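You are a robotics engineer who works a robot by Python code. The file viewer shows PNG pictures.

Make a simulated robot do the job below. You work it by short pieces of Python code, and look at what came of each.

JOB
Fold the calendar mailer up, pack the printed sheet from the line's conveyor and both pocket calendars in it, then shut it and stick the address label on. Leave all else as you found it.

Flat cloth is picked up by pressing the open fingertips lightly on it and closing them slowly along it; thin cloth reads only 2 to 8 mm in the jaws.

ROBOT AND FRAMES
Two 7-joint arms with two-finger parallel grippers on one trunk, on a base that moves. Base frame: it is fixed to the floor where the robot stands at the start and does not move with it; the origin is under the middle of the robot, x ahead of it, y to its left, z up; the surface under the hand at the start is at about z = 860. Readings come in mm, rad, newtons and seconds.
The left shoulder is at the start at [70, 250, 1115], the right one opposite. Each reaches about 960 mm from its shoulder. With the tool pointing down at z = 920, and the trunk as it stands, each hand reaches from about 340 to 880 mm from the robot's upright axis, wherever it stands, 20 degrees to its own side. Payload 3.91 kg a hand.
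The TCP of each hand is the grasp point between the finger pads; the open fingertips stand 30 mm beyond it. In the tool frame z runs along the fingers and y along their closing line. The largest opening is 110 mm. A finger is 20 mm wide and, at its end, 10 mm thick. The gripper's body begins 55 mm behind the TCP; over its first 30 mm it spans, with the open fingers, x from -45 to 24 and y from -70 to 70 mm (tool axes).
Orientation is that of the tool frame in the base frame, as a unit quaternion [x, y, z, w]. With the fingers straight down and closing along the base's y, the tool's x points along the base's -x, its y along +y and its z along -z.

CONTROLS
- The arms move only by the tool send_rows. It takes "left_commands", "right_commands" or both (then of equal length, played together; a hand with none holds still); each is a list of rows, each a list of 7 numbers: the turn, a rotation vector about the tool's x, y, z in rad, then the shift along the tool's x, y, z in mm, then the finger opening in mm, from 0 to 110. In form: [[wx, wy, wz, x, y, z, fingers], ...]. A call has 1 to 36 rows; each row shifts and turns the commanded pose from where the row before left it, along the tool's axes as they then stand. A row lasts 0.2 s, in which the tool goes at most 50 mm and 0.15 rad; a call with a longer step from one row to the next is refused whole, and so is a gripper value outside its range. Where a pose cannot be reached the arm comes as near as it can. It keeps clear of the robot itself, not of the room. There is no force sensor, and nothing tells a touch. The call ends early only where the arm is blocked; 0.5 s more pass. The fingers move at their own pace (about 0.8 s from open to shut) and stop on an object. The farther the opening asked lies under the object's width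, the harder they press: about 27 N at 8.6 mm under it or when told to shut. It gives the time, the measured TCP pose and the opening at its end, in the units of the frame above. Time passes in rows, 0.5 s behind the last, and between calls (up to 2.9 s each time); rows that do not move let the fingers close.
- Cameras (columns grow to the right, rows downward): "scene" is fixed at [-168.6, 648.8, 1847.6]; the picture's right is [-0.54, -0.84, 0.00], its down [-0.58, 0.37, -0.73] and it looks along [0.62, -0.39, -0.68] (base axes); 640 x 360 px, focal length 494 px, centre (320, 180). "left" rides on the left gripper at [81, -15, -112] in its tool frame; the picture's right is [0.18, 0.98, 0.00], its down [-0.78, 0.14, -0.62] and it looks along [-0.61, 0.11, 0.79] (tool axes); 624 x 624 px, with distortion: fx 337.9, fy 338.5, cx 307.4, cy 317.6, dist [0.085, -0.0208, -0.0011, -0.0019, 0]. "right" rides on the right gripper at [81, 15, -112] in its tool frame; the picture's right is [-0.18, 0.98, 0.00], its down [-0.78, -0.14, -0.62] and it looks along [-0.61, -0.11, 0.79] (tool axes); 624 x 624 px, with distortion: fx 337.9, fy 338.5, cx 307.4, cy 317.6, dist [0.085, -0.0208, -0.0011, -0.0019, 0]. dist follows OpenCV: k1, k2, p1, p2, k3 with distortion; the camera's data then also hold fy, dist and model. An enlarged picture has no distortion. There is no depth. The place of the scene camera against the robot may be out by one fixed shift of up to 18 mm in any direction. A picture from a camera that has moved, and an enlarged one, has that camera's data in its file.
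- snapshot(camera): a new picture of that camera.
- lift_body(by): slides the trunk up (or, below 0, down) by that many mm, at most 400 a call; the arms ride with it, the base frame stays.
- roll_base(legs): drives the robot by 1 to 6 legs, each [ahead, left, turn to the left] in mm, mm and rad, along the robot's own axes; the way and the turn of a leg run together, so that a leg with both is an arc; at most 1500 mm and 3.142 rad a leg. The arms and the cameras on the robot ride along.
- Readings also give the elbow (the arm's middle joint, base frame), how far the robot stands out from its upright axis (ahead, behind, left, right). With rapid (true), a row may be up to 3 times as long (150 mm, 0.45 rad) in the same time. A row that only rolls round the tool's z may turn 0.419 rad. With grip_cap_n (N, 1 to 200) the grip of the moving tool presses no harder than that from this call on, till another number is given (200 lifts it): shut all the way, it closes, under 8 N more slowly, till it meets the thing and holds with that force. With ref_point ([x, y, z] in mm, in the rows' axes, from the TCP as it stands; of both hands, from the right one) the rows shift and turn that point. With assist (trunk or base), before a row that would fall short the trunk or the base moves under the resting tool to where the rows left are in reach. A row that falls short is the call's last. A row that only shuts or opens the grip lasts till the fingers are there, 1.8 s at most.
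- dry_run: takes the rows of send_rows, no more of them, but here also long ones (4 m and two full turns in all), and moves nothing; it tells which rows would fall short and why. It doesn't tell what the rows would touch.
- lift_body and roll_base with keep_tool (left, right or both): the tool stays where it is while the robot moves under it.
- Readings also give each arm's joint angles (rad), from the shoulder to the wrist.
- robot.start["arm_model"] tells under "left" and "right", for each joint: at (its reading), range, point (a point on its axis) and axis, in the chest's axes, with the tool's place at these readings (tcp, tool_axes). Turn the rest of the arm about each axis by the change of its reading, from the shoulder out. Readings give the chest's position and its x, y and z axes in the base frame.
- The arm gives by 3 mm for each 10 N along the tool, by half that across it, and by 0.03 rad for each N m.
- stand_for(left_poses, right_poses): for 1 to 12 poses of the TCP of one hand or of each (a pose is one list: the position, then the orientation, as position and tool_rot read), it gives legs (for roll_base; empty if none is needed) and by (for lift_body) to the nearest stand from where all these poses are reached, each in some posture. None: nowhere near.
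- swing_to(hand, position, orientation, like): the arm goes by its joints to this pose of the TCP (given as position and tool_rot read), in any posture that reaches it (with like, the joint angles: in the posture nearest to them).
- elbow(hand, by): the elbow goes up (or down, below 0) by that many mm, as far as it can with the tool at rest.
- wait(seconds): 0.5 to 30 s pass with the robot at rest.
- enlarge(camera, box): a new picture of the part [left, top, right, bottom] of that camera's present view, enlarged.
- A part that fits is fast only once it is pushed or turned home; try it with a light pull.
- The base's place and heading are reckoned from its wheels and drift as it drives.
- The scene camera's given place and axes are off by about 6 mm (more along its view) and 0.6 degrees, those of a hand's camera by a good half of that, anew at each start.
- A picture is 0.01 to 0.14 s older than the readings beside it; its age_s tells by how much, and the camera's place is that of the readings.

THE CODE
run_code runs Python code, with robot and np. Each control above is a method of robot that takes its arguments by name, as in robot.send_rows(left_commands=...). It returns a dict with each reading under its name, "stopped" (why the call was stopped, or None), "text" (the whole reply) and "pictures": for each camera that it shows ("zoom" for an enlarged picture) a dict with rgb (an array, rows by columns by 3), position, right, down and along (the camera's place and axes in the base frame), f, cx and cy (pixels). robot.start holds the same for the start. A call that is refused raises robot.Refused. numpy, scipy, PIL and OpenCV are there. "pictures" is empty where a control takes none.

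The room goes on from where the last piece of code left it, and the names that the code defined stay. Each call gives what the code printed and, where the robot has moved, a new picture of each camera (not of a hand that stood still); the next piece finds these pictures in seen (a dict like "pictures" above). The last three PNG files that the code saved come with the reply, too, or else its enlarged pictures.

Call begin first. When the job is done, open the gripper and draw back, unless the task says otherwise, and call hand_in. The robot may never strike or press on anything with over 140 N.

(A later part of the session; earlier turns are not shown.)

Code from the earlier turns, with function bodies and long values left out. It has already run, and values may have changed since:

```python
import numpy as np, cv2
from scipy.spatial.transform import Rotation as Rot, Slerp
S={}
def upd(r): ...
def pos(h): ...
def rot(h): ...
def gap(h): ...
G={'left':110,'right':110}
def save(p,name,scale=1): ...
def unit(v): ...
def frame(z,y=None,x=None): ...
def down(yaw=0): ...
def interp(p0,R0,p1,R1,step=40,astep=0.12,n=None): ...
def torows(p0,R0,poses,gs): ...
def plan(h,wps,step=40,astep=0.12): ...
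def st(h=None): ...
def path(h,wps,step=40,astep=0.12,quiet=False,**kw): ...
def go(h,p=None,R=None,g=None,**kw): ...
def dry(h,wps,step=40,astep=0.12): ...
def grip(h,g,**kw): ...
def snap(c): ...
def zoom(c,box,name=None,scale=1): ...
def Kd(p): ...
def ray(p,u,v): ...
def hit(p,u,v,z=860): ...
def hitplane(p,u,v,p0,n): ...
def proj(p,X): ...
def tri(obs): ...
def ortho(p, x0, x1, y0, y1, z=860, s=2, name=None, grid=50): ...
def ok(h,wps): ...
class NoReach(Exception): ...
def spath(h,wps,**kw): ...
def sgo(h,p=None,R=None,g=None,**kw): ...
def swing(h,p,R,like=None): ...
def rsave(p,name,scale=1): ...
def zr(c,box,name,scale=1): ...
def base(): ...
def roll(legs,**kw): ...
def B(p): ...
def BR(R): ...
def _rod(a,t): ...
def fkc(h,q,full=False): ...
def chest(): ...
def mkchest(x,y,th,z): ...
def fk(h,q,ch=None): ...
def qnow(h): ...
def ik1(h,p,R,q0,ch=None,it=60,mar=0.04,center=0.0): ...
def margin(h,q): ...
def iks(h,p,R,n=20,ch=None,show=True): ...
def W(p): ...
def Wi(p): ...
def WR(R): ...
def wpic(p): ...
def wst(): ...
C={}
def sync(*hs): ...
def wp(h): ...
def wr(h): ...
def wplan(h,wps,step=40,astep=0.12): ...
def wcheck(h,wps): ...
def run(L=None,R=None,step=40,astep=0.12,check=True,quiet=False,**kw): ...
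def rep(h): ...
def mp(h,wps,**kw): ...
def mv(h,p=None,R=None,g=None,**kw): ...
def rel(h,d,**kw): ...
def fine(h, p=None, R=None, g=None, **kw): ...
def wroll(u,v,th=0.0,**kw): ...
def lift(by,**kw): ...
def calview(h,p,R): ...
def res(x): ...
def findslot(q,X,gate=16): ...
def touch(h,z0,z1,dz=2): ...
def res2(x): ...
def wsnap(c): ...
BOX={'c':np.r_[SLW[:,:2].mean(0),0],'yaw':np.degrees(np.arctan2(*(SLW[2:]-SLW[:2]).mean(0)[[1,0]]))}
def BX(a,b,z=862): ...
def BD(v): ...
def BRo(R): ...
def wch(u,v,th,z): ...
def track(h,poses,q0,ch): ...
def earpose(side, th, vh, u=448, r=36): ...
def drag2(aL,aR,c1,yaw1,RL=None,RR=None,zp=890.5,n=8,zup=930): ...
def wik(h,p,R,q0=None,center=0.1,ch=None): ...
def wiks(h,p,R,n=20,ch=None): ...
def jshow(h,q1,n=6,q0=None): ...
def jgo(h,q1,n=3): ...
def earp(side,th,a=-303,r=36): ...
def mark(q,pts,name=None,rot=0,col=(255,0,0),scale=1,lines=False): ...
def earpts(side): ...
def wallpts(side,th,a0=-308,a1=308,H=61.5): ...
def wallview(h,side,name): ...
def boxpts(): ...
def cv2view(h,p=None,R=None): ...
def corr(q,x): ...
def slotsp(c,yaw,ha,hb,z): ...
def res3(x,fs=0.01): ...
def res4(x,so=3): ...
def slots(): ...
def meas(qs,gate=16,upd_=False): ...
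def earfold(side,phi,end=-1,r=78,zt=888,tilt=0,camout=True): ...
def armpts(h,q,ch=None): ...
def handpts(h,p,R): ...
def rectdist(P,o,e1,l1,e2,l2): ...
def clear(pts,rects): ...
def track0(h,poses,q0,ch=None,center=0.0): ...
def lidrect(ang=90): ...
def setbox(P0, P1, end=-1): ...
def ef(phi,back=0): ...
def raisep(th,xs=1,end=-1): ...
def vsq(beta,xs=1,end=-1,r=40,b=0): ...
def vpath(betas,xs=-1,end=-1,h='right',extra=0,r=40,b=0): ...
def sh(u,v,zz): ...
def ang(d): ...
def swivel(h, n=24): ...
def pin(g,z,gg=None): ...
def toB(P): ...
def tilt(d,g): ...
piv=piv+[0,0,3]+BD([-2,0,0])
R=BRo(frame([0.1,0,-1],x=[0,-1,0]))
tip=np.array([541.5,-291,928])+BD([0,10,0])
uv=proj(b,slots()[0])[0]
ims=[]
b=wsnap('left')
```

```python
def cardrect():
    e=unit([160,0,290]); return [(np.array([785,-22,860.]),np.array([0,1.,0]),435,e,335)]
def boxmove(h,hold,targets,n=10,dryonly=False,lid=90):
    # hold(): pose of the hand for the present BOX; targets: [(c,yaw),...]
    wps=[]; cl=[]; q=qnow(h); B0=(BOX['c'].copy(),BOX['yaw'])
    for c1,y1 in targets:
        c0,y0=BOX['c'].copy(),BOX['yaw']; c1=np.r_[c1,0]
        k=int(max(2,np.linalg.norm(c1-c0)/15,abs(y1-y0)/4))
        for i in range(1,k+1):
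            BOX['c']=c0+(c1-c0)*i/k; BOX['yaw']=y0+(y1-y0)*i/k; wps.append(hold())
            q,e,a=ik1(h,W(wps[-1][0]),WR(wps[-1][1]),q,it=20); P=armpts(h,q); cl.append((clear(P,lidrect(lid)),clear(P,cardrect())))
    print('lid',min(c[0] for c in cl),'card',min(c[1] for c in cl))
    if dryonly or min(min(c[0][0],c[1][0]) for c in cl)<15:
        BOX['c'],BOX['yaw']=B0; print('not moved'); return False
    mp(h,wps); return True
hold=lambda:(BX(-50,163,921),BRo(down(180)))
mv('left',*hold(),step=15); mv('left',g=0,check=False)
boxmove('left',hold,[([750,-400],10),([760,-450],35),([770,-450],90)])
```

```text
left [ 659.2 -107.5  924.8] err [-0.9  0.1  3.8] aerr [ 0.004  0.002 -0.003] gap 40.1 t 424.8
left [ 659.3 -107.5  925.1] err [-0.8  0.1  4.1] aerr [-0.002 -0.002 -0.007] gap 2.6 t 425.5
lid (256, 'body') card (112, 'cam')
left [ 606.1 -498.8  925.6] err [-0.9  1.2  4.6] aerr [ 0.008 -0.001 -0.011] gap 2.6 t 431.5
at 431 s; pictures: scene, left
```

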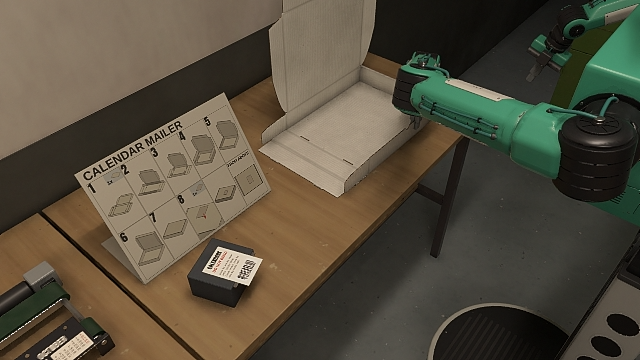

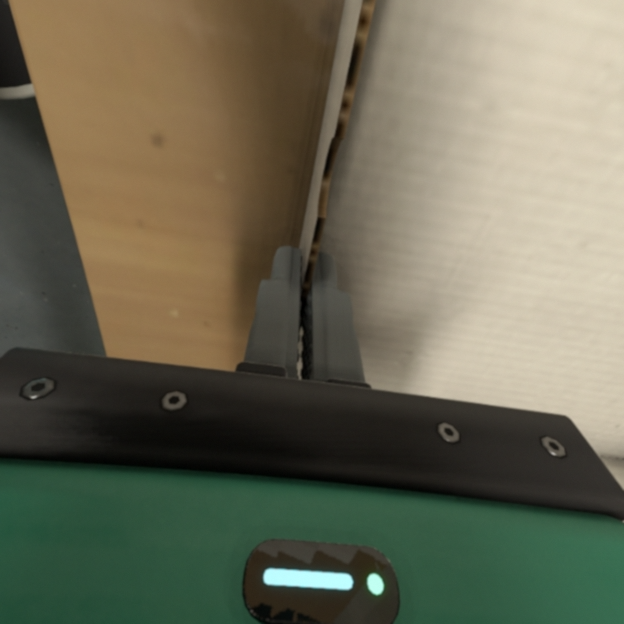

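```python
mv('left',g=40,check=False,quiet=True); rel('left',[0,0,80],quiet=True); sync('left')
mv('left',[450,-60,1060],down(-90),quiet=True)
wroll(10,-418)
mp('right',[([450,-600,1030],down(90),40),(BX(50,164,990),BRo(down(0)))],quiet=True); sync('right')
a=wsnap('right'); mark(a,np.r_[[BX(a_,164,923.5) for a_ in (198,150,100,50,0,-50)],slots()],'a.png',scale=1.3); meas([a]); wst()
```

```text
base W [   7.433 -419.834] 0.006
2 [ 673.1 -260.   863.8] [-8.9 -2.6  0. ]
3 [ 861.9 -262.1  863.8] [ 3.9 -4.7  0. ]
left [ 449.051 -158.748 1056.3  ] z [-0.    -0.003 -1.   ] y [ 1.     0.002 -0.   ] gap 39.6 q [ 1.765  1.025 -2.056  2.239  1.449 -1.257 -0.36 ]
right [ 605.521 -398.213  988.6  ] z [-0.003  0.    -1.   ] y [-1.     0.001  0.003] gap 39.9 q [ 1.119  0.202 -1.33   1.442  1.112 -1.642 -0.401]
base [   7.43  -419.518] 0.006121041362364854 chest z 1330.4
at 442 s; pictures: scene, right, left, a.png
```

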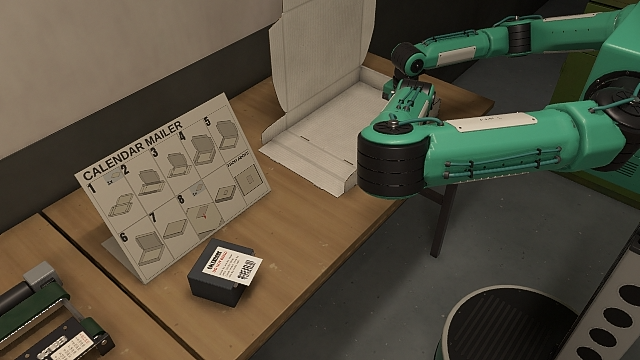

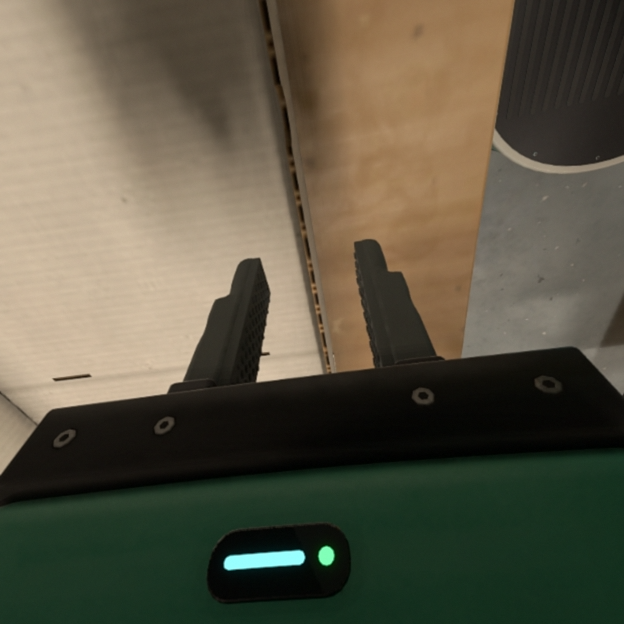

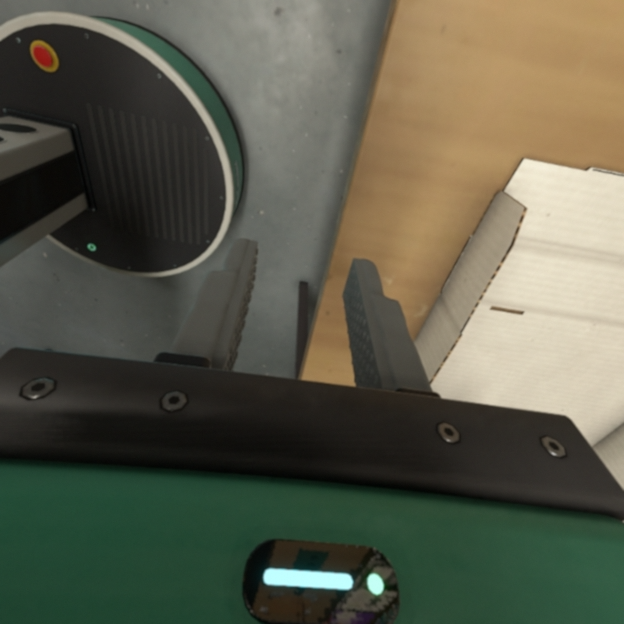

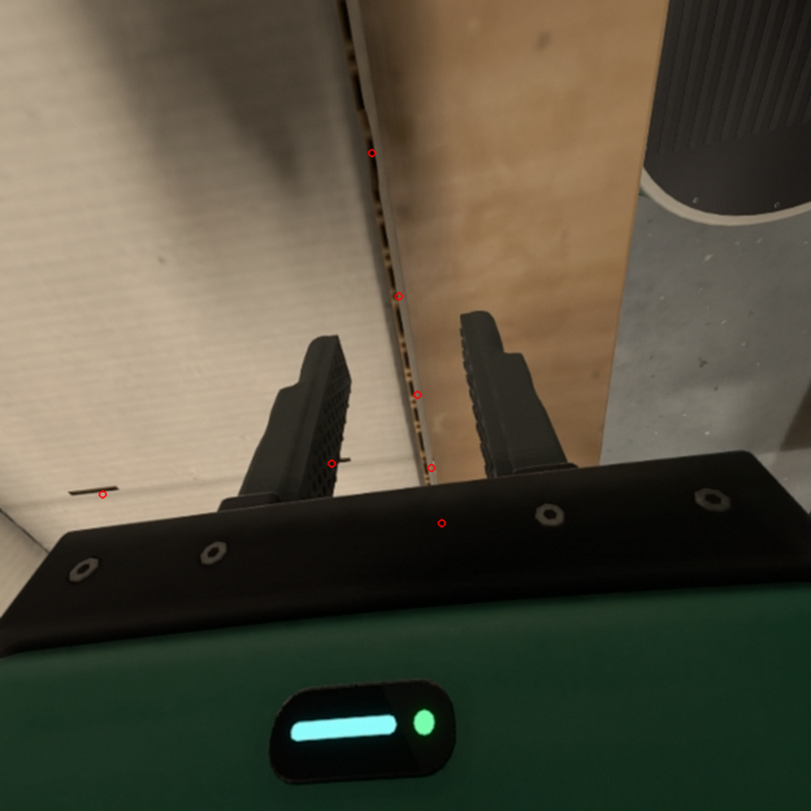

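```python
BOX['c']=np.array([773.5,-454,0]); BOX['yaw']=89.5
mv('left',[430,-40,1060],quiet=True)
hold=lambda:(BX(50,163.5,923),BRo(down(0)))
mv('right',*hold(),step=15); mv('right',g=0,check=False)
boxmove('right',hold,[([755,-452],135),([738,-450],180)])
```

```text
right [ 609.2 -401.4  925.9] err [-1.2  1.2  2.9] aerr [-0.     0.     0.008] gap 39.9 t 445.0
right [ 609.4 -401.1  926. ] err [-1.   1.4  3. ] aerr [-0.001  0.002 -0.005] gap 2.6 t 445.8
lid (257, 'body') card (382, 'body')
right [ 689.5 -613.3  924.8] err [1.5 0.2 1.8] aerr [-0.002  0.    -0.005] gap 2.6 t 450.8
at 451 s; pictures: scene, right, left
```

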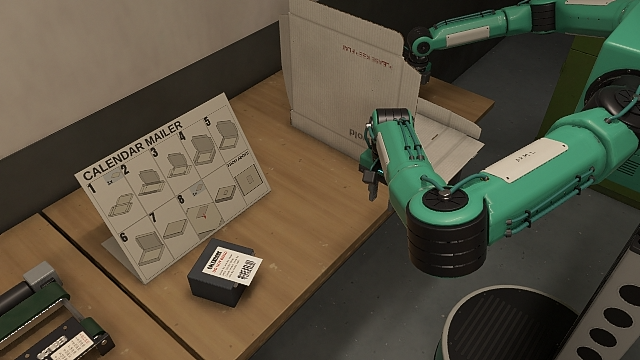

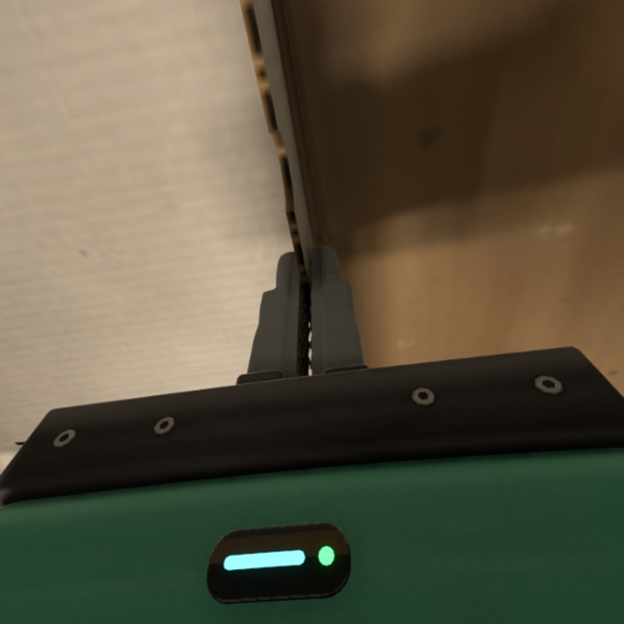

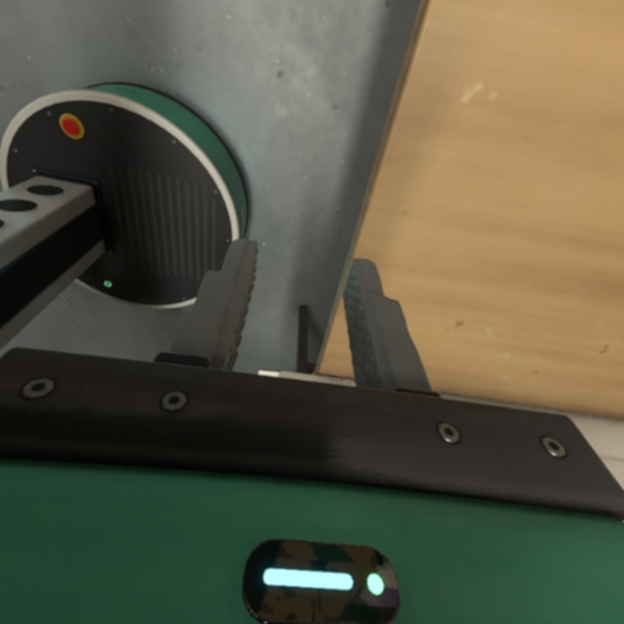

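```python
mv('right',g=40,check=False,quiet=True); rel('right',[0,0,90],quiet=True); sync('right')
mv('right',[500,-480,1030],down(180),quiet=True); sync('right')
a=wsnap('right')
def boxpts2(): return np.r_[slots(),[BX(196.5,164,923.5),BX(196.5,-164,925),BX(306,164,907),BX(306,-164,907),BX(198.5,164),BX(198.5,-164),BX(328,160),BX(328,-160)]]
mark(a,boxpts2(),'a.png',scale=1.3); A,Bm=meas([a]); wst()
```

```text
Traceback (most recent call last):
  File "code89", line 6, in <module>
    mark(a,boxpts2(),'a.png',scale=1.3); A,Bm=meas([a]); wst()
    ~~~~^^^^^^^^^^^^^^^^^^^^^^^^^^^^^^^
  File "code41", line 12, in mark
    for u,v in uv: cv2.circle(im,(int(round(u*16)),int(round(v*16))),40,col,1,cv2.LINE_AA,4)
                   ~~~~~~~~~~^^^^^^^^^^^^^^^^^^^^^^^^^^^^^^^^^^^^^^^^^^^^^^^^^^^^^^^^^^^^^^^
cv2.error: OpenCV(4.12.0) :-1: error: (-5:Bad argument) in function 'circle'
> Overload resolution failed:
>  - Can't parse 'center'. Sequence item with index 0 has a wrong type
>  - Can't parse 'center'. Sequence item with index 0 has a wrong type
at 455 s; pictures: scene, right
```

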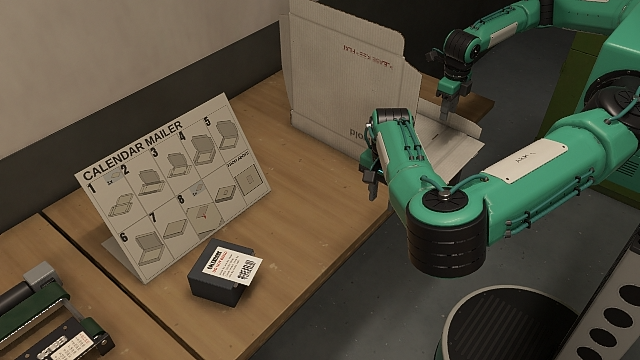

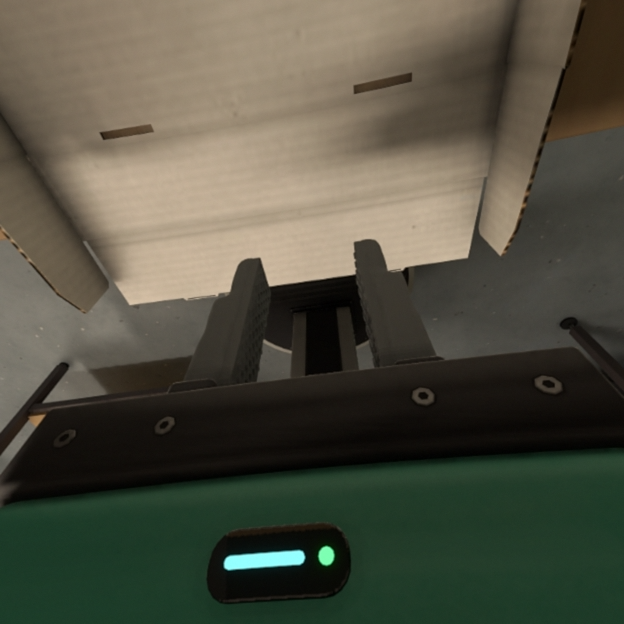

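```python
def mark(q,pts,name=None,rot=0,col=(255,0,0),scale=1):
    im=q['rgb'].copy(); pts=np.array(pts); uv=proj(q,pts); dep=(pts-q['position'])@q['along']; dist=np.linalg.norm(pts-q['position'],axis=1)
    for (u,v),d,n in zip(uv,dep,dist):
        if d>0.5*n and -10<u<700 and -10<v<700: cv2.circle(im,(int(round(u*16)),int(round(v*16))),40,col,1,cv2.LINE_AA,4)
    im=np.rot90(im,rot).copy()
    if name: save(im,name,scale)
    return im
setbox(hit(a,382.7,83,863.8),hit(a,127,131.5,863.8),end=1)
mark(a,boxpts2(),'a.png',scale=1.1)
def ef(phi,back=0):
    p,R=earfold(1,phi,end=1,tilt=0,r=72,zt=888,camout=False); return p-back*R.apply([0,0,1]),R
o=track0('right',[ef(x) for x in range(0,145,8)],wik('right',*ef(0),center=0))
print(min(clear(armpts('right',x[0]),lidrect(90)) for x in o),min(margin('right',x[0]) for x in o))
mv('right',*ef(0,70),g=36,quiet=True); sync('right'); mv('right',*ef(0,55))
```

```text
{'c': array([ 740.536, -450.563,    0.   ]), 'yaw': np.float64(179.46239004165633)} slot dist 175.25076248596844
(195, 'body') 0.43069051139117653
right [ 470.2 -612.2  971.5] err [-0.3 -0.2 -1.5] aerr [ 0.004 -0.001  0.003] gap 35.8 t 456.5
at 457 s; pictures: scene, right, a.png
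```

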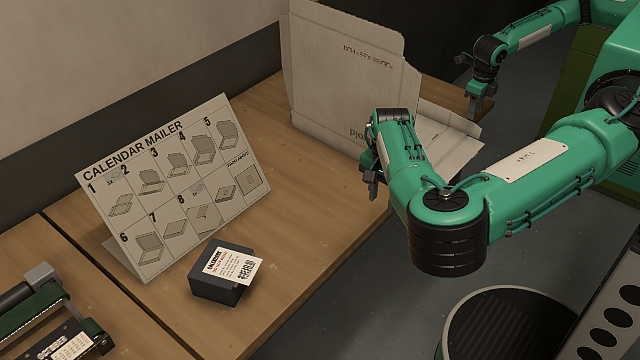

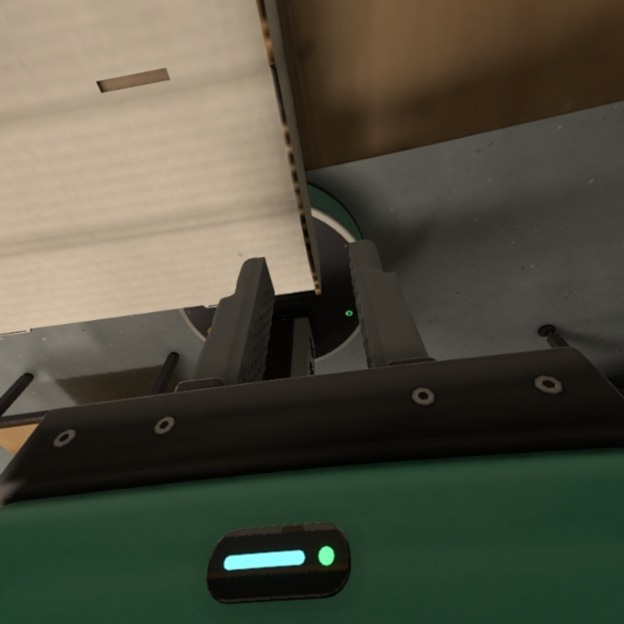

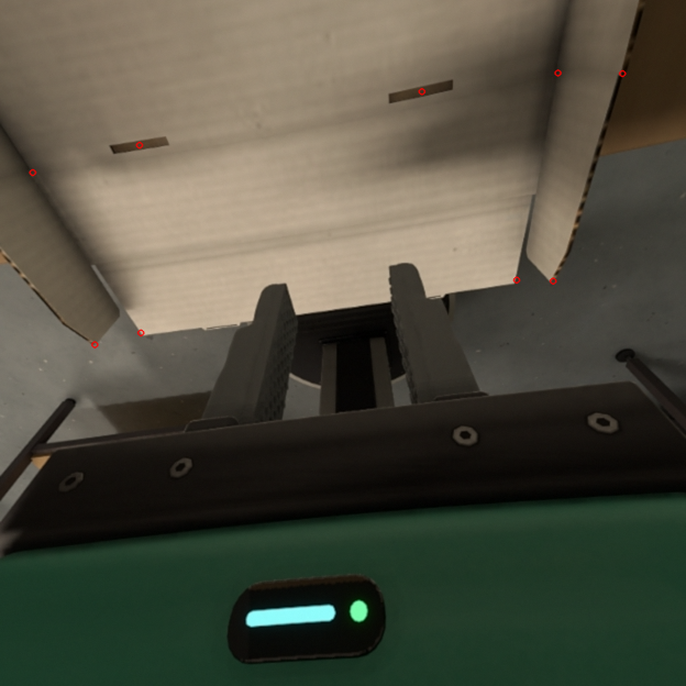

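```python
mv('right',*ef(0,0),step=15); mv('right',g=0,check=False)
mp('right',[ef(p) for p in np.arange(5,141,5)])
mp('right',[ef(p) for p in np.arange(135,94,-5)])
mv('right',g=36,check=False); mv('right',*ef(95,90)); sync('right')
mv('right',[500,-450,1040],down(0)); sync('right')
a=wsnap('right'); ortho(a,420,700,-680,-240,z=915,s=2.5,name='a.png'); meas([a]); wst()
```

```text
right [ 470.2 -611.7  918.2] err [-0.3  0.4  0.2] aerr [ 0.004 -0.001  0.003] gap 35.8 t 457.7
right [ 470.3 -611.4  918.6] err [-0.2  0.6  0.6] aerr [ 0.002  0.002 -0.005] gap 2.2 t 458.5
right [ 598.6 -566.8  916.4] err [ 0.6  0.1 -1.6] aerr [ 0.     0.    -0.004] gap 2.2 t 464.5
right [ 549.7 -541.4  915.3] err [ 0.2 -0.3 -2.7] aerr [-0.004 -0.001 -0.003] gap 2.2 t 466.7
right [ 549.  -542.1  915.4] err [-0.4 -1.1 -2.6] aerr [-0.006  0.001 -0.003] gap 36.3 t 467.2
right [ 552.3 -541.3 1005.8] err [ 2.8 -0.2 -2.2] aerr [-0.006  0.001 -0.003] gap 36.3 t 468.8
right [ 497.8 -449.7 1040.9] err [-2.2  0.3  0.9] aerr [0.004 0.001 0.001] gap 36.3 t 471.8
3 [ 550.2 -359.6  863.8] [1.5 1.2 0. ]
left [ 429.442  -40.003 1057.7  ] z [-0.    -0.003 -1.   ] y [ 1.     0.002 -0.   ] gap 39.6 q [ 1.794  1.37  -2.073  2.227  1.431 -1.318 -0.705]
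right [ 497.842 -449.653 1040.9  ] z [-0.001  0.004 -1.   ] y [-0.001  1.     0.004] gap 36.3 q [ 1.1    0.4   -1.306  1.909  1.18  -1.766  1.412]
base [   7.43  -419.518] 0.006121041362364854 chest z 1330.2
at 472 s; pictures: scene, right, a.png
```

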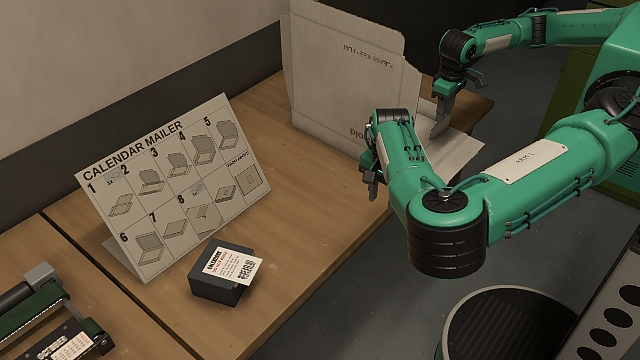

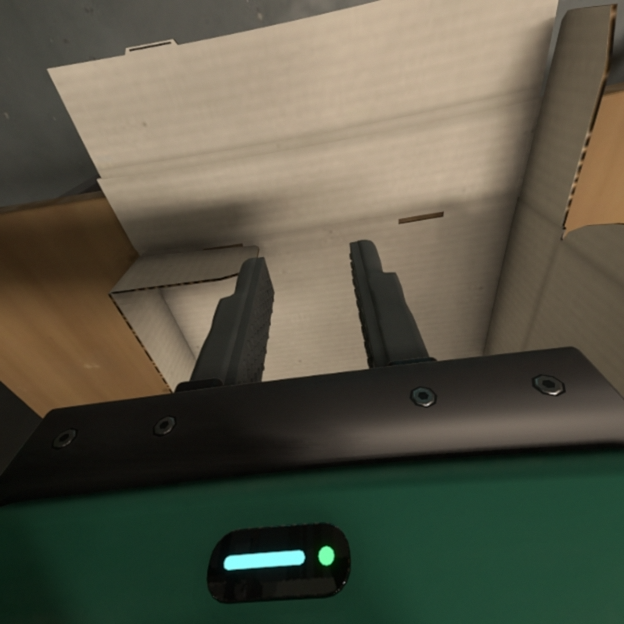

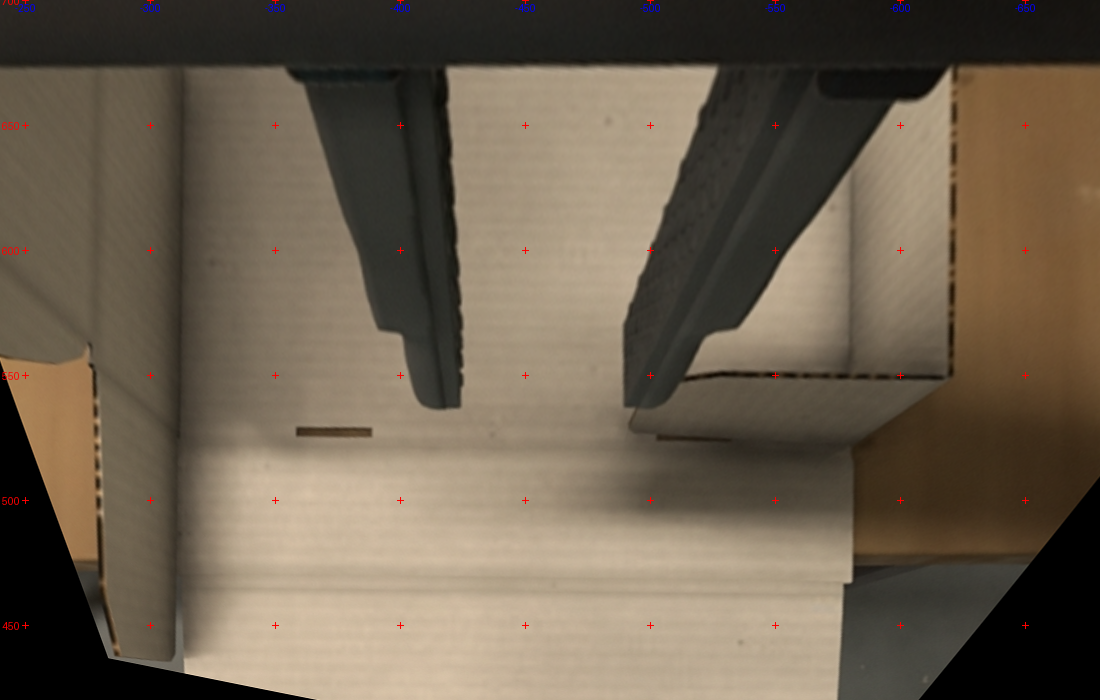

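```python
BOX['c']+=[1.5,1.2,0]
def ef(phi,back=0):
    p,R=earfold(-1,phi,end=1,tilt=36,r=84,zt=892,camout=True); return p-back*R.apply([0,0,1]),R
p,R=ef(0,50)
mp('right',[([p[0],-440,p[2]+30],R),(p+[0,0,30],R),(p,R)],quiet=True); sync('right')
mv('right',*ef(0,40),g=30)
o=track0('right',[ef(x) for x in range(0,143,7)],qnow('right'))
print([clear(armpts('right',x[0]),lidrect(90)) for x in o],min(margin('right',x[0]) for x in o),wcheck('right',[ef(x) for x in range(0,143,7)]))
mark(wsnap('right'),boxpts2(),'a.png',scale=1.0);
```

```text
right [ 422.3 -282.7  947.8] err [ 0.4 -0.4 -0.8] aerr [-0.003  0.001  0.005] gap 30.4 t 475.4
[(55, 'body'), (54, 'body'), (54, 'body'), (55, 'body'), (58, 'body'), (61, 'body'), (66, 'body'), (71, 'body'), (75, 'body'), (80, 'body'), (85, 'body'), (91, 'body'), (96, 'body'), (100, 'body'), (92, 'body'), (82, 'body'), (71, 'body'), (59, 'body'), (45, 'body'), (31, 'body'), (16, 'body')] 0.040000000000000036 True
at 475 s; pictures: scene, right, a.png
```

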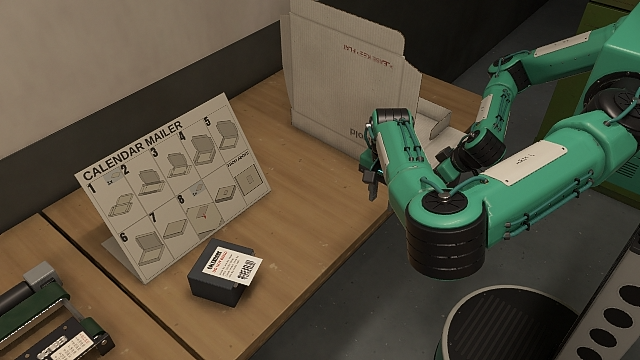

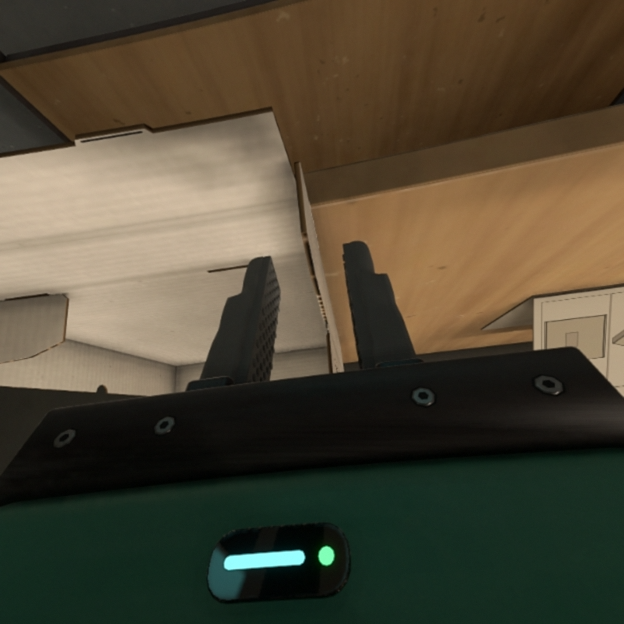

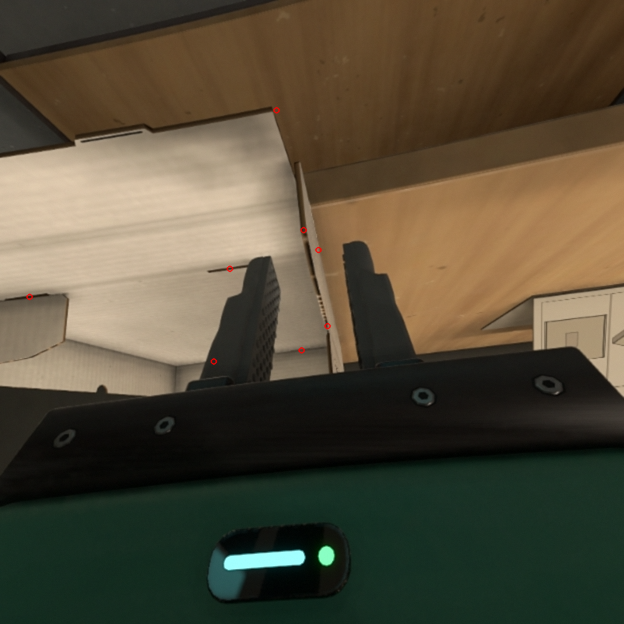

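```python
sync('right'); mv('right',*ef(0,0),step=15); mv('right',g=0,check=False)
mp('right',[ef(p) for p in np.arange(5,91,5)])
mp('right',[ef(p) for p in list(np.arange(95,141,5))+[141]])
mp('right',[ef(p) for p in np.arange(136,95,-5)])
mv('right',g=36,check=False); mv('right',*ef(96,70)); sync('right')
mv('right',[500,-450,1060],down(0),g=60); sync('right')
a=wsnap('right'); ortho(a,420,700,-680,-240,z=915,s=2.5,name='a.png'); meas([a]); wst()
```

```text
right [ 445.  -281.5  917.2] err [-0.5  1.1  0.9] aerr [ 0.004  0.003 -0.002] gap 30.4 t 476.6
right [ 445.1 -281.9  917.3] err [-0.4  0.7  1. ] aerr [ 0.002  0.003 -0.002] gap 2.1 t 477.5
right [ 546.7 -384.7  917.5] err [0.6 0.4 1.2] aerr [ 0.005  0.002 -0.002] gap 2.1 t 482.6
right [ 626.6 -349.5  916.7] err [ 1.1 -1.3  0.4] aerr [ 0.01   0.001 -0.001] gap 2.1 t 485.2
right [ 556.2 -386.4  917.5] err [-0.6 -1.7  1.2] aerr [ 0.007  0.001 -0.002] gap 2.1 t 487.6
right [ 555.6 -386.8  917.6] err [-1.1 -2.1  1.3] aerr [ 0.005  0.003 -0.   ] gap 35.5 t 488.1
right [ 560.9 -425.9  974.6] err [ 0.2 -0.3  1.7] aerr [ 0.004  0.001 -0.001] gap 35.5 t 489.0
right [ 500.5 -451.4 1058.7] err [ 0.5 -1.4 -1.3] aerr [ 0.002 -0.    -0.005] gap 60.0 t 492.5
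left [ 429.537  -40.034 1058.   ] z [-0.    -0.003 -1.   ] y [ 1.     0.002 -0.   ] gap 39.6 q [ 1.827  1.368 -2.103  2.229  1.438 -1.316 -0.705]
right [ 500.547 -451.366 1058.7  ] z [ 0.     0.002 -1.   ] y [0.005 1.    0.002] gap 60.0 q [ 1.112  0.398 -1.269  1.922  1.201 -1.806  1.419]
base [   7.43  -419.518] 0.006121041362364854 chest z 1329.9
at 492 s; pictures: scene, right, a.png
```

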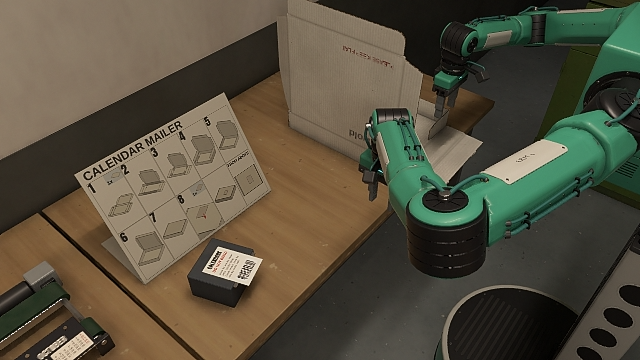

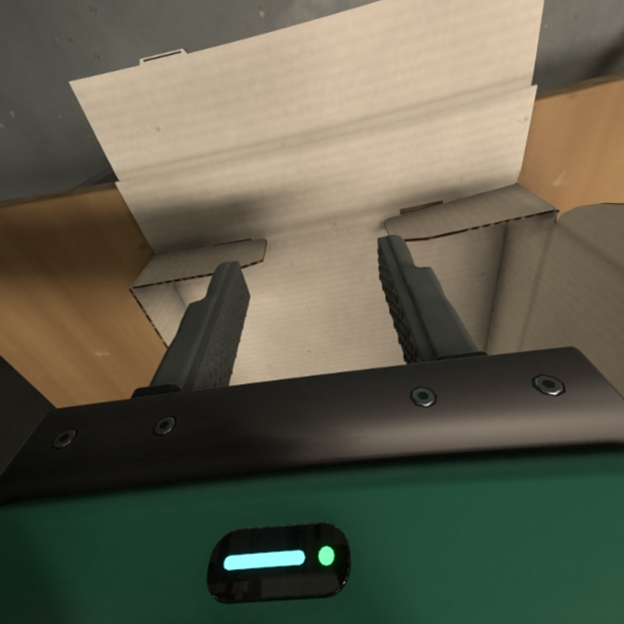

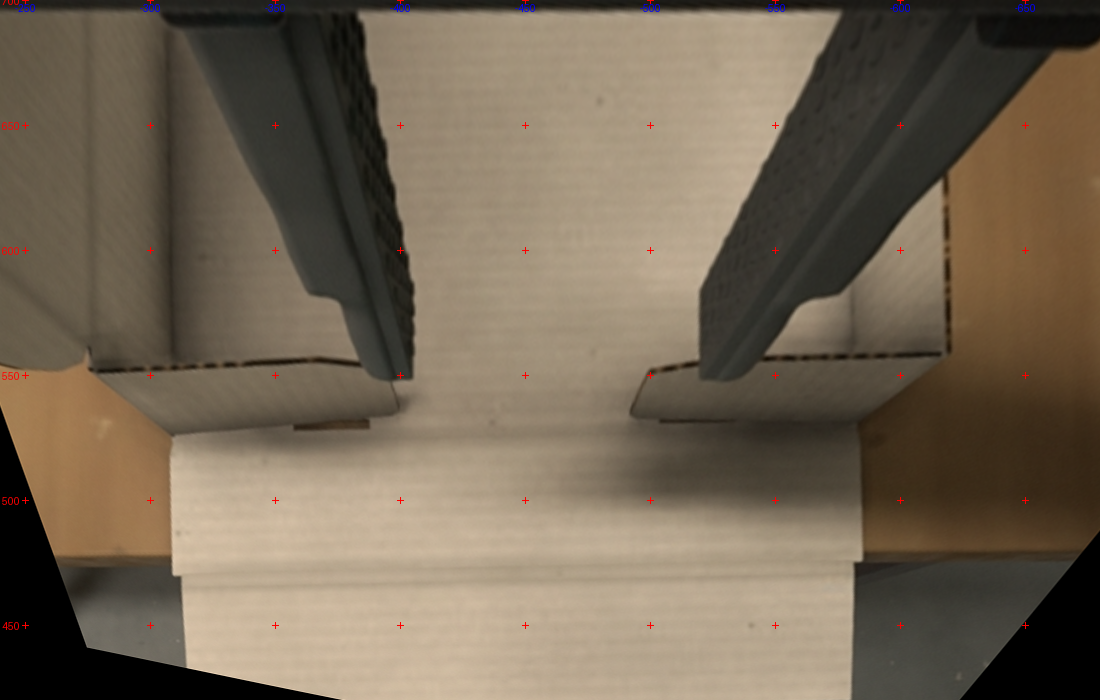

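```python
P0=hit(a,116,182,863.5); P1=hit(a,537,85,863.5); d=P0-P1; BOX['yaw']=np.degrees(np.arctan2(-d[0],d[1]))%360
BOX['c']=(P0+P1)/2*[1,1,0]-BD([260.5,0,0]); print(BOX,np.linalg.norm(d), hit(a,421.5,207,863.8)-slots()[3])
Rp=BRo(down(-90))
mp('right',[([600,-520,1040],down(50)),(BX(25,80,960),Rp,70)],quiet=True); sync('right')
mv('right',BX(25,80,902),Rp,step=20); sync('right')
mv('right',BX(25,80,887),Rp,step=4)
BB=25
def rp(t):
    p,R=raisep(t,-1,1); return p+BD([0,BB,0]),R
p,R=rp(-10); p0=p+[-90,0,-5]
wps=[([370,-30,960],frame([0.4,0,-0.9],x=[0,1,0]),0),([360,-140,850],frame([0.8,0,-0.6],x=[0,1,0])),([350,-290,820],frame([1,0,-0.15],x=[0,1,0])),(p0,R)]
mp('left',wps); sync('left'); wst(); print(Wi(S['left_elbow']))
seq=[rp(t) for t in (-10,0,30,60,90)]+[vsq(t,-1,1,b=BB)[:2] for t in range(0,181,30)]
print(wcheck('left',seq))
```

```text
{'c': array([ 743.361, -442.762,    0.   ]), 'yaw': np.float64(181.15154644532865)} 331.5526255034299 [2.734 0.254 0.   ]
right [ 721.  -525.1  901.9] err [ 1.  -1.8 -0.1] aerr [-0.006  0.001 -0.001] gap 69.9 t 497.0
right [ 721.1 -524.7  891.6] err [ 1.1 -1.4  4.6] aerr [-0.002 -0.001 -0.001] gap 70.0 t 498.1
left [ 347.9 -473.9  828.2] err [-1.  -0.  -3.8] aerr [0.003 0.003 0.   ] gap 0.1 t 503.1
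left [ 347.865 -473.903  828.2  ] z [ 1.     0.021 -0.002] y [ 0.003 -0.003  1.   ] gap 0.1 q [ 0.323  0.148 -1.798  1.492 -1.229 -1.733  0.286]
right [ 721.091 -524.676  891.5  ] z [ 0.  0. -1.] y [-1.    -0.019  0.   ] gap 70.0 q [ 1.169  0.257 -1.499  0.974  1.262 -1.326 -0.848]
base [   7.43  -419.518] 0.006121041362364854 chest z 1330.6
[ 203.77  -129.577  952.6  ]
True
at 503 s; pictures: scene, right, left
```

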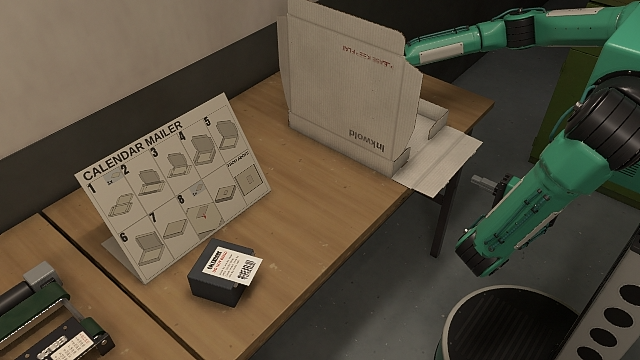

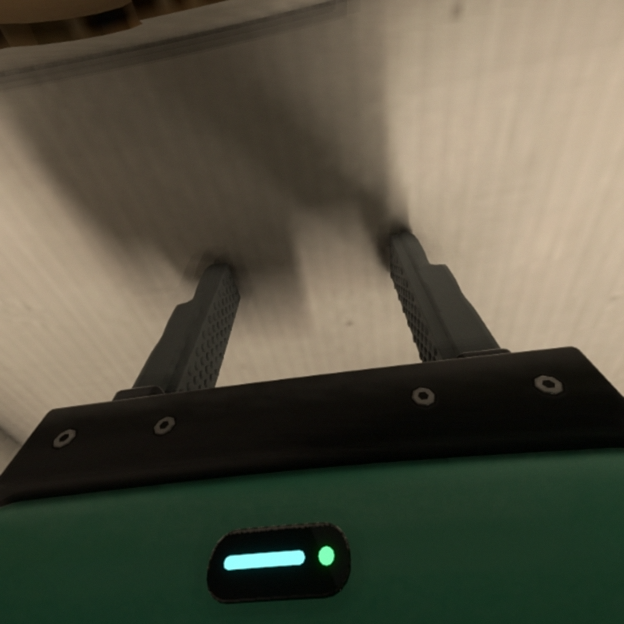

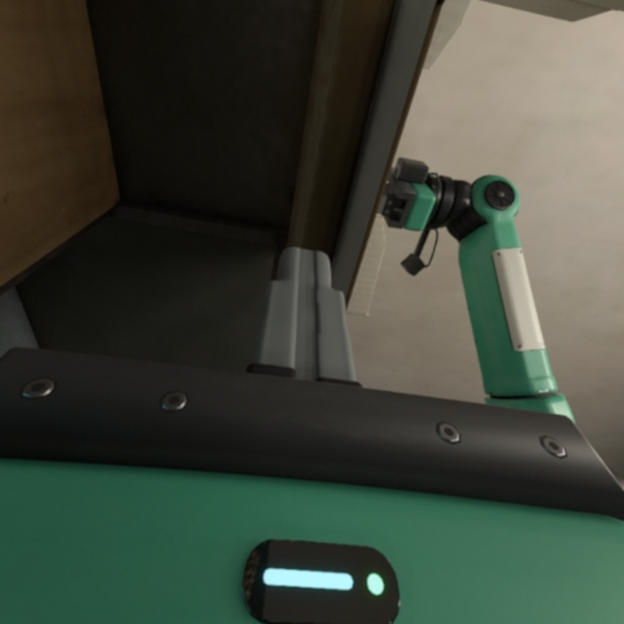

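```python
BOX['c']+=[2,0,0]
mv('left',*rp(-10),step=25)
mp('left',[rp(t) for t in np.arange(-4,89,4)])
p,R,g=vsq(0,-1,1,b=BB); pa_=C['left'][0].copy(); pe=p+BD([3,0,0])
mp('left',[(pa_+(pe-pa_)*i/8,R,g*i/8) for i in range(1,9)])
zoom('scene',[340,80,520,220],'a.png',1.3)
mp('left',vpath(np.arange(0,91,4.5),end=1,h='left',b=BB))
zoom('scene',[340,80,520,220],'b.png',1.3); rep('right'); print(Wi(S['left_elbow']),clear(armpts('left',qnow('left')),lidrect(90)))
```

```text
left [ 442.1 -473.8  838.7] err [1.3 0.1 1.7] aerr [-0.004 -0.001 -0.   ] gap 0.1 t 504.3
left [ 512.8 -474.6  903.6] err [-1.4 -2.1  3.4] aerr [-0.004 -0.006 -0.003] gap 0.1 t 509.4
left [ 512.8 -471.8  929.8] err [-0.1  0.6  2. ] aerr [-0.004  0.001 -0.005] gap 85.7 t 511.4
left [ 547.3 -473.4  935.6] err [-0.4 -1.6  6.8] aerr [-0.004 -0.013 -0.004] gap 66.4 t 516.0
right [ 722.6 -525.4  893.5] err [ 2.6 -2.1  6.5] aerr [-0.    -0.003 -0.001] gap 68.8 t 516.0
[ 318.172 -118.549 1011.1  ] (79, 'fore')
at 516 s; pictures: scene, left, a.png, b.png
```

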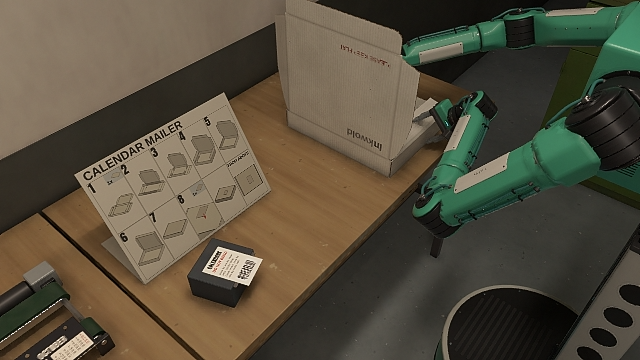

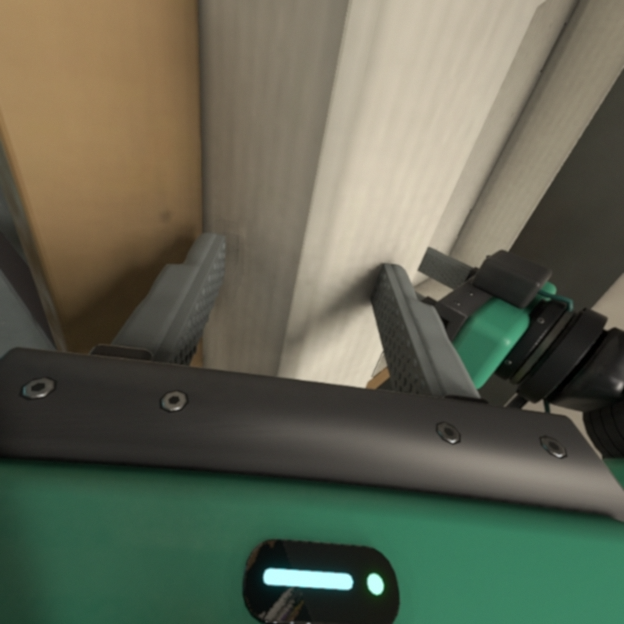

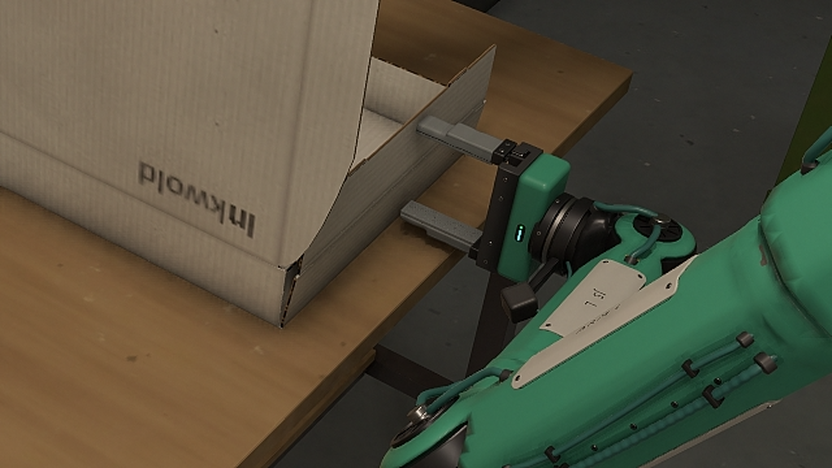

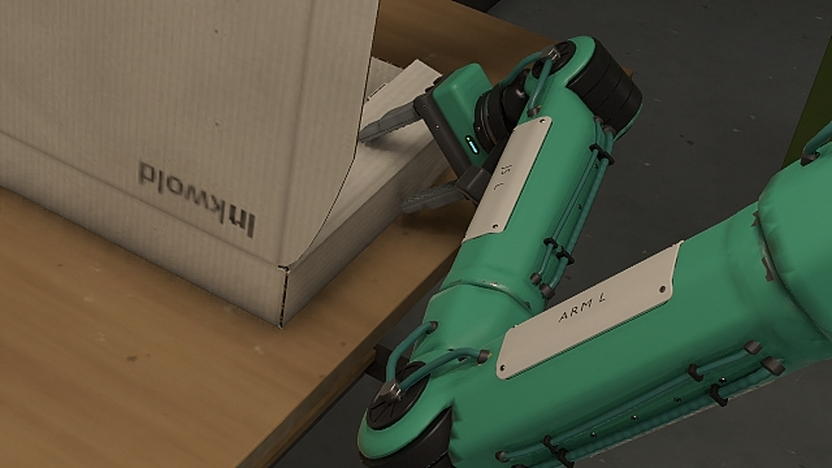

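```python
for bs in (np.arange(94,115,4),np.arange(118,136,4),np.arange(138,151,4),np.arange(153,163,3)):
    wps=vpath(bs,end=1,h='left',b=BB,extra=2)
    o=track0('left',[w[:2] for w in wps],qnow('left')); cl=min(clear(armpts('left',x[0]),lidrect(90)) for x in o)
    if cl[0]<12: print('too near',cl); break
    mp('left',wps); print(G['left'],cl,clear(armpts('left',qnow('left')),lidrect(90)))
zoom('scene',[340,80,520,220],'b.png',1.3); rep('right')
```

```text
left [ 551.6 -472.5  929.4] err [ 0.  -0.8  5.4] aerr [-0.004 -0.017 -0.005] gap 53.2 t 517.4
52.8 (55, 'fore') (58, 'fore')
left [ 553.7 -471.7  928.2] err [ 0.9 -0.   8.2] aerr [-0.004 -0.023 -0.002] gap 39.6 t 518.6
38.5 (39, 'fore') (43, 'fore')
left [ 553.9 -471.9  923.3] err [ 1.2 -0.3  5.9] aerr [-0.006 -0.016 -0.003] gap 29.9 t 519.7
28.1 (28, 'fore') (30, 'fore')
left [ 554.3 -471.4  921.9] err [2.2 0.2 6.1] aerr [-0.003 -0.01  -0.006] gap 20.9 t 520.7
20.0 (21, 'fore') (22, 'fore')
right [ 720.3 -525.7  892.5] err [ 0.4 -2.4  5.5] aerr [-0.     0.    -0.001] gap 69.9 t 520.7
at 521 s; pictures: scene, left, b.png
```

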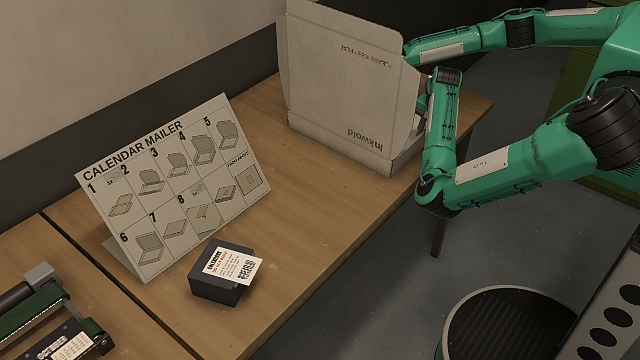

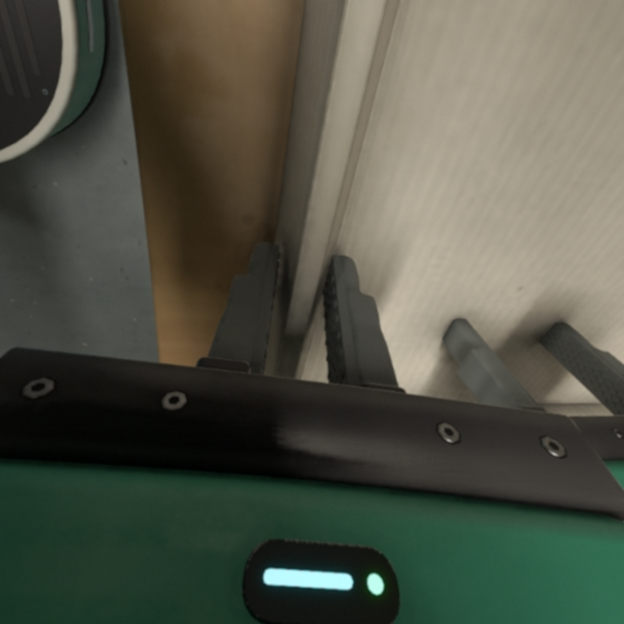

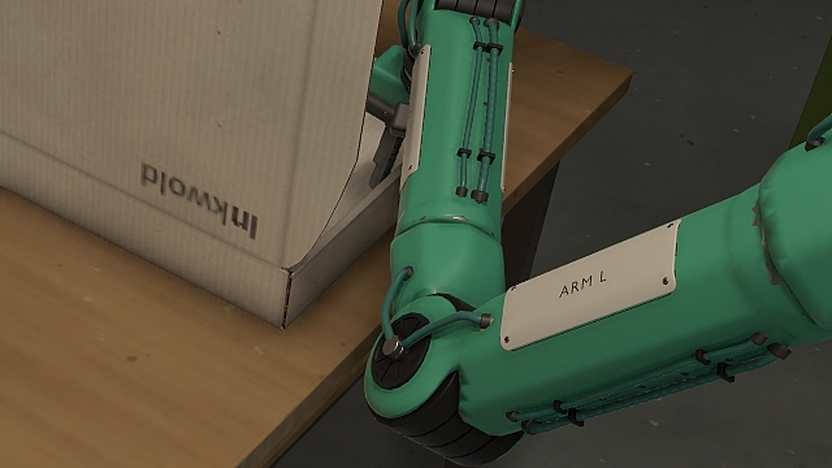

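```python
upd(robot.elbow(hand='left',by=-45)); rep('left'); print(Wi(S['left_elbow']),qnow('left'),clear(armpts('left',qnow('left')),lidrect(90)))
inw=BD([-1,0,0])
tipo=wp('left')+wr('left').apply([0,0,30])-inw*gap('left')/2; print(toB(tipo))
R0=BRo(frame([0,0,-1],x=[0,-1,0]))
def tilt(d,g,z=None):
    Rt=Rot.from_rotvec(np.cross([0,0,1],-inw)*np.radians(d)); pv=piv.copy()
    if z is not None: pv[2]=z
    return pv+Rt.apply(inw*g/2+[0,0,30]),Rt*R0
piv=tipo.copy(); piv[2]=872
print(tilt(9,21,tipo[2]),wp('left'),tilt(9,21)[1].apply([0,0,1]))
off=wp('left')-C['left'][0]
mp('left',[(tilt(6,26,tipo[2])[0]-off*[0,0,0.5],tilt(6,26)[1],26),(tilt(3,32,tipo[2])[0]-off*[0,0,0.5],tilt(3,32)[1],32)],check=False); sync('left')
mp('left',[tilt(2,32)+(32,)],step=3,check=False)
mp('left',[tilt(2,27)+(27,),tilt(2,25)+(19,),tilt(2,24)+(10,),tilt(2,24)+(0,)],check=False)
print(clear(armpts('left',qnow('left')),lidrect(90)))
```

```text
left [ 554.3 -471.1  921.6] err [2.2 0.5 5.8] aerr [-0.001 -0.009 -0.004] gap 20.7 t 521.7
[ 271.086 -224.513  984.1  ] [ 0.468 -0.106 -0.723  1.56   0.124 -1.852 -0.799] (64, 'fore')
[196.996  24.568 892.014]
(array([ 554.575, -471.171,  923.287]), Rotation.from_matrix(array([[-0.02 ,  0.987,  0.156],
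                            [ 1.   ,  0.02 ,  0.003],
                            [ 0.   ,  0.156, -0.988]]))) [ 554.281 -471.107  921.6  ] [ 0.156  0.003 -0.988]
left [ 563.5 -469.6  923.8] err [0.2 1.4 3.9] aerr [-0.005 -0.006  0.001] gap 33.1 t 522.5
left [ 564.8 -472.9  902.2] err [ 1.  -1.9 -0.3] aerr [-0.002 -0.001  0.001] gap 32.8 t 524.5
left [ 562.  -473.9  901.6] err [ 2.2 -2.8 -0.8] aerr [-0.004 -0.    -0.004] gap 26.1 t 525.7
(52, 'fore')
at 526 s; pictures: scene, left
```

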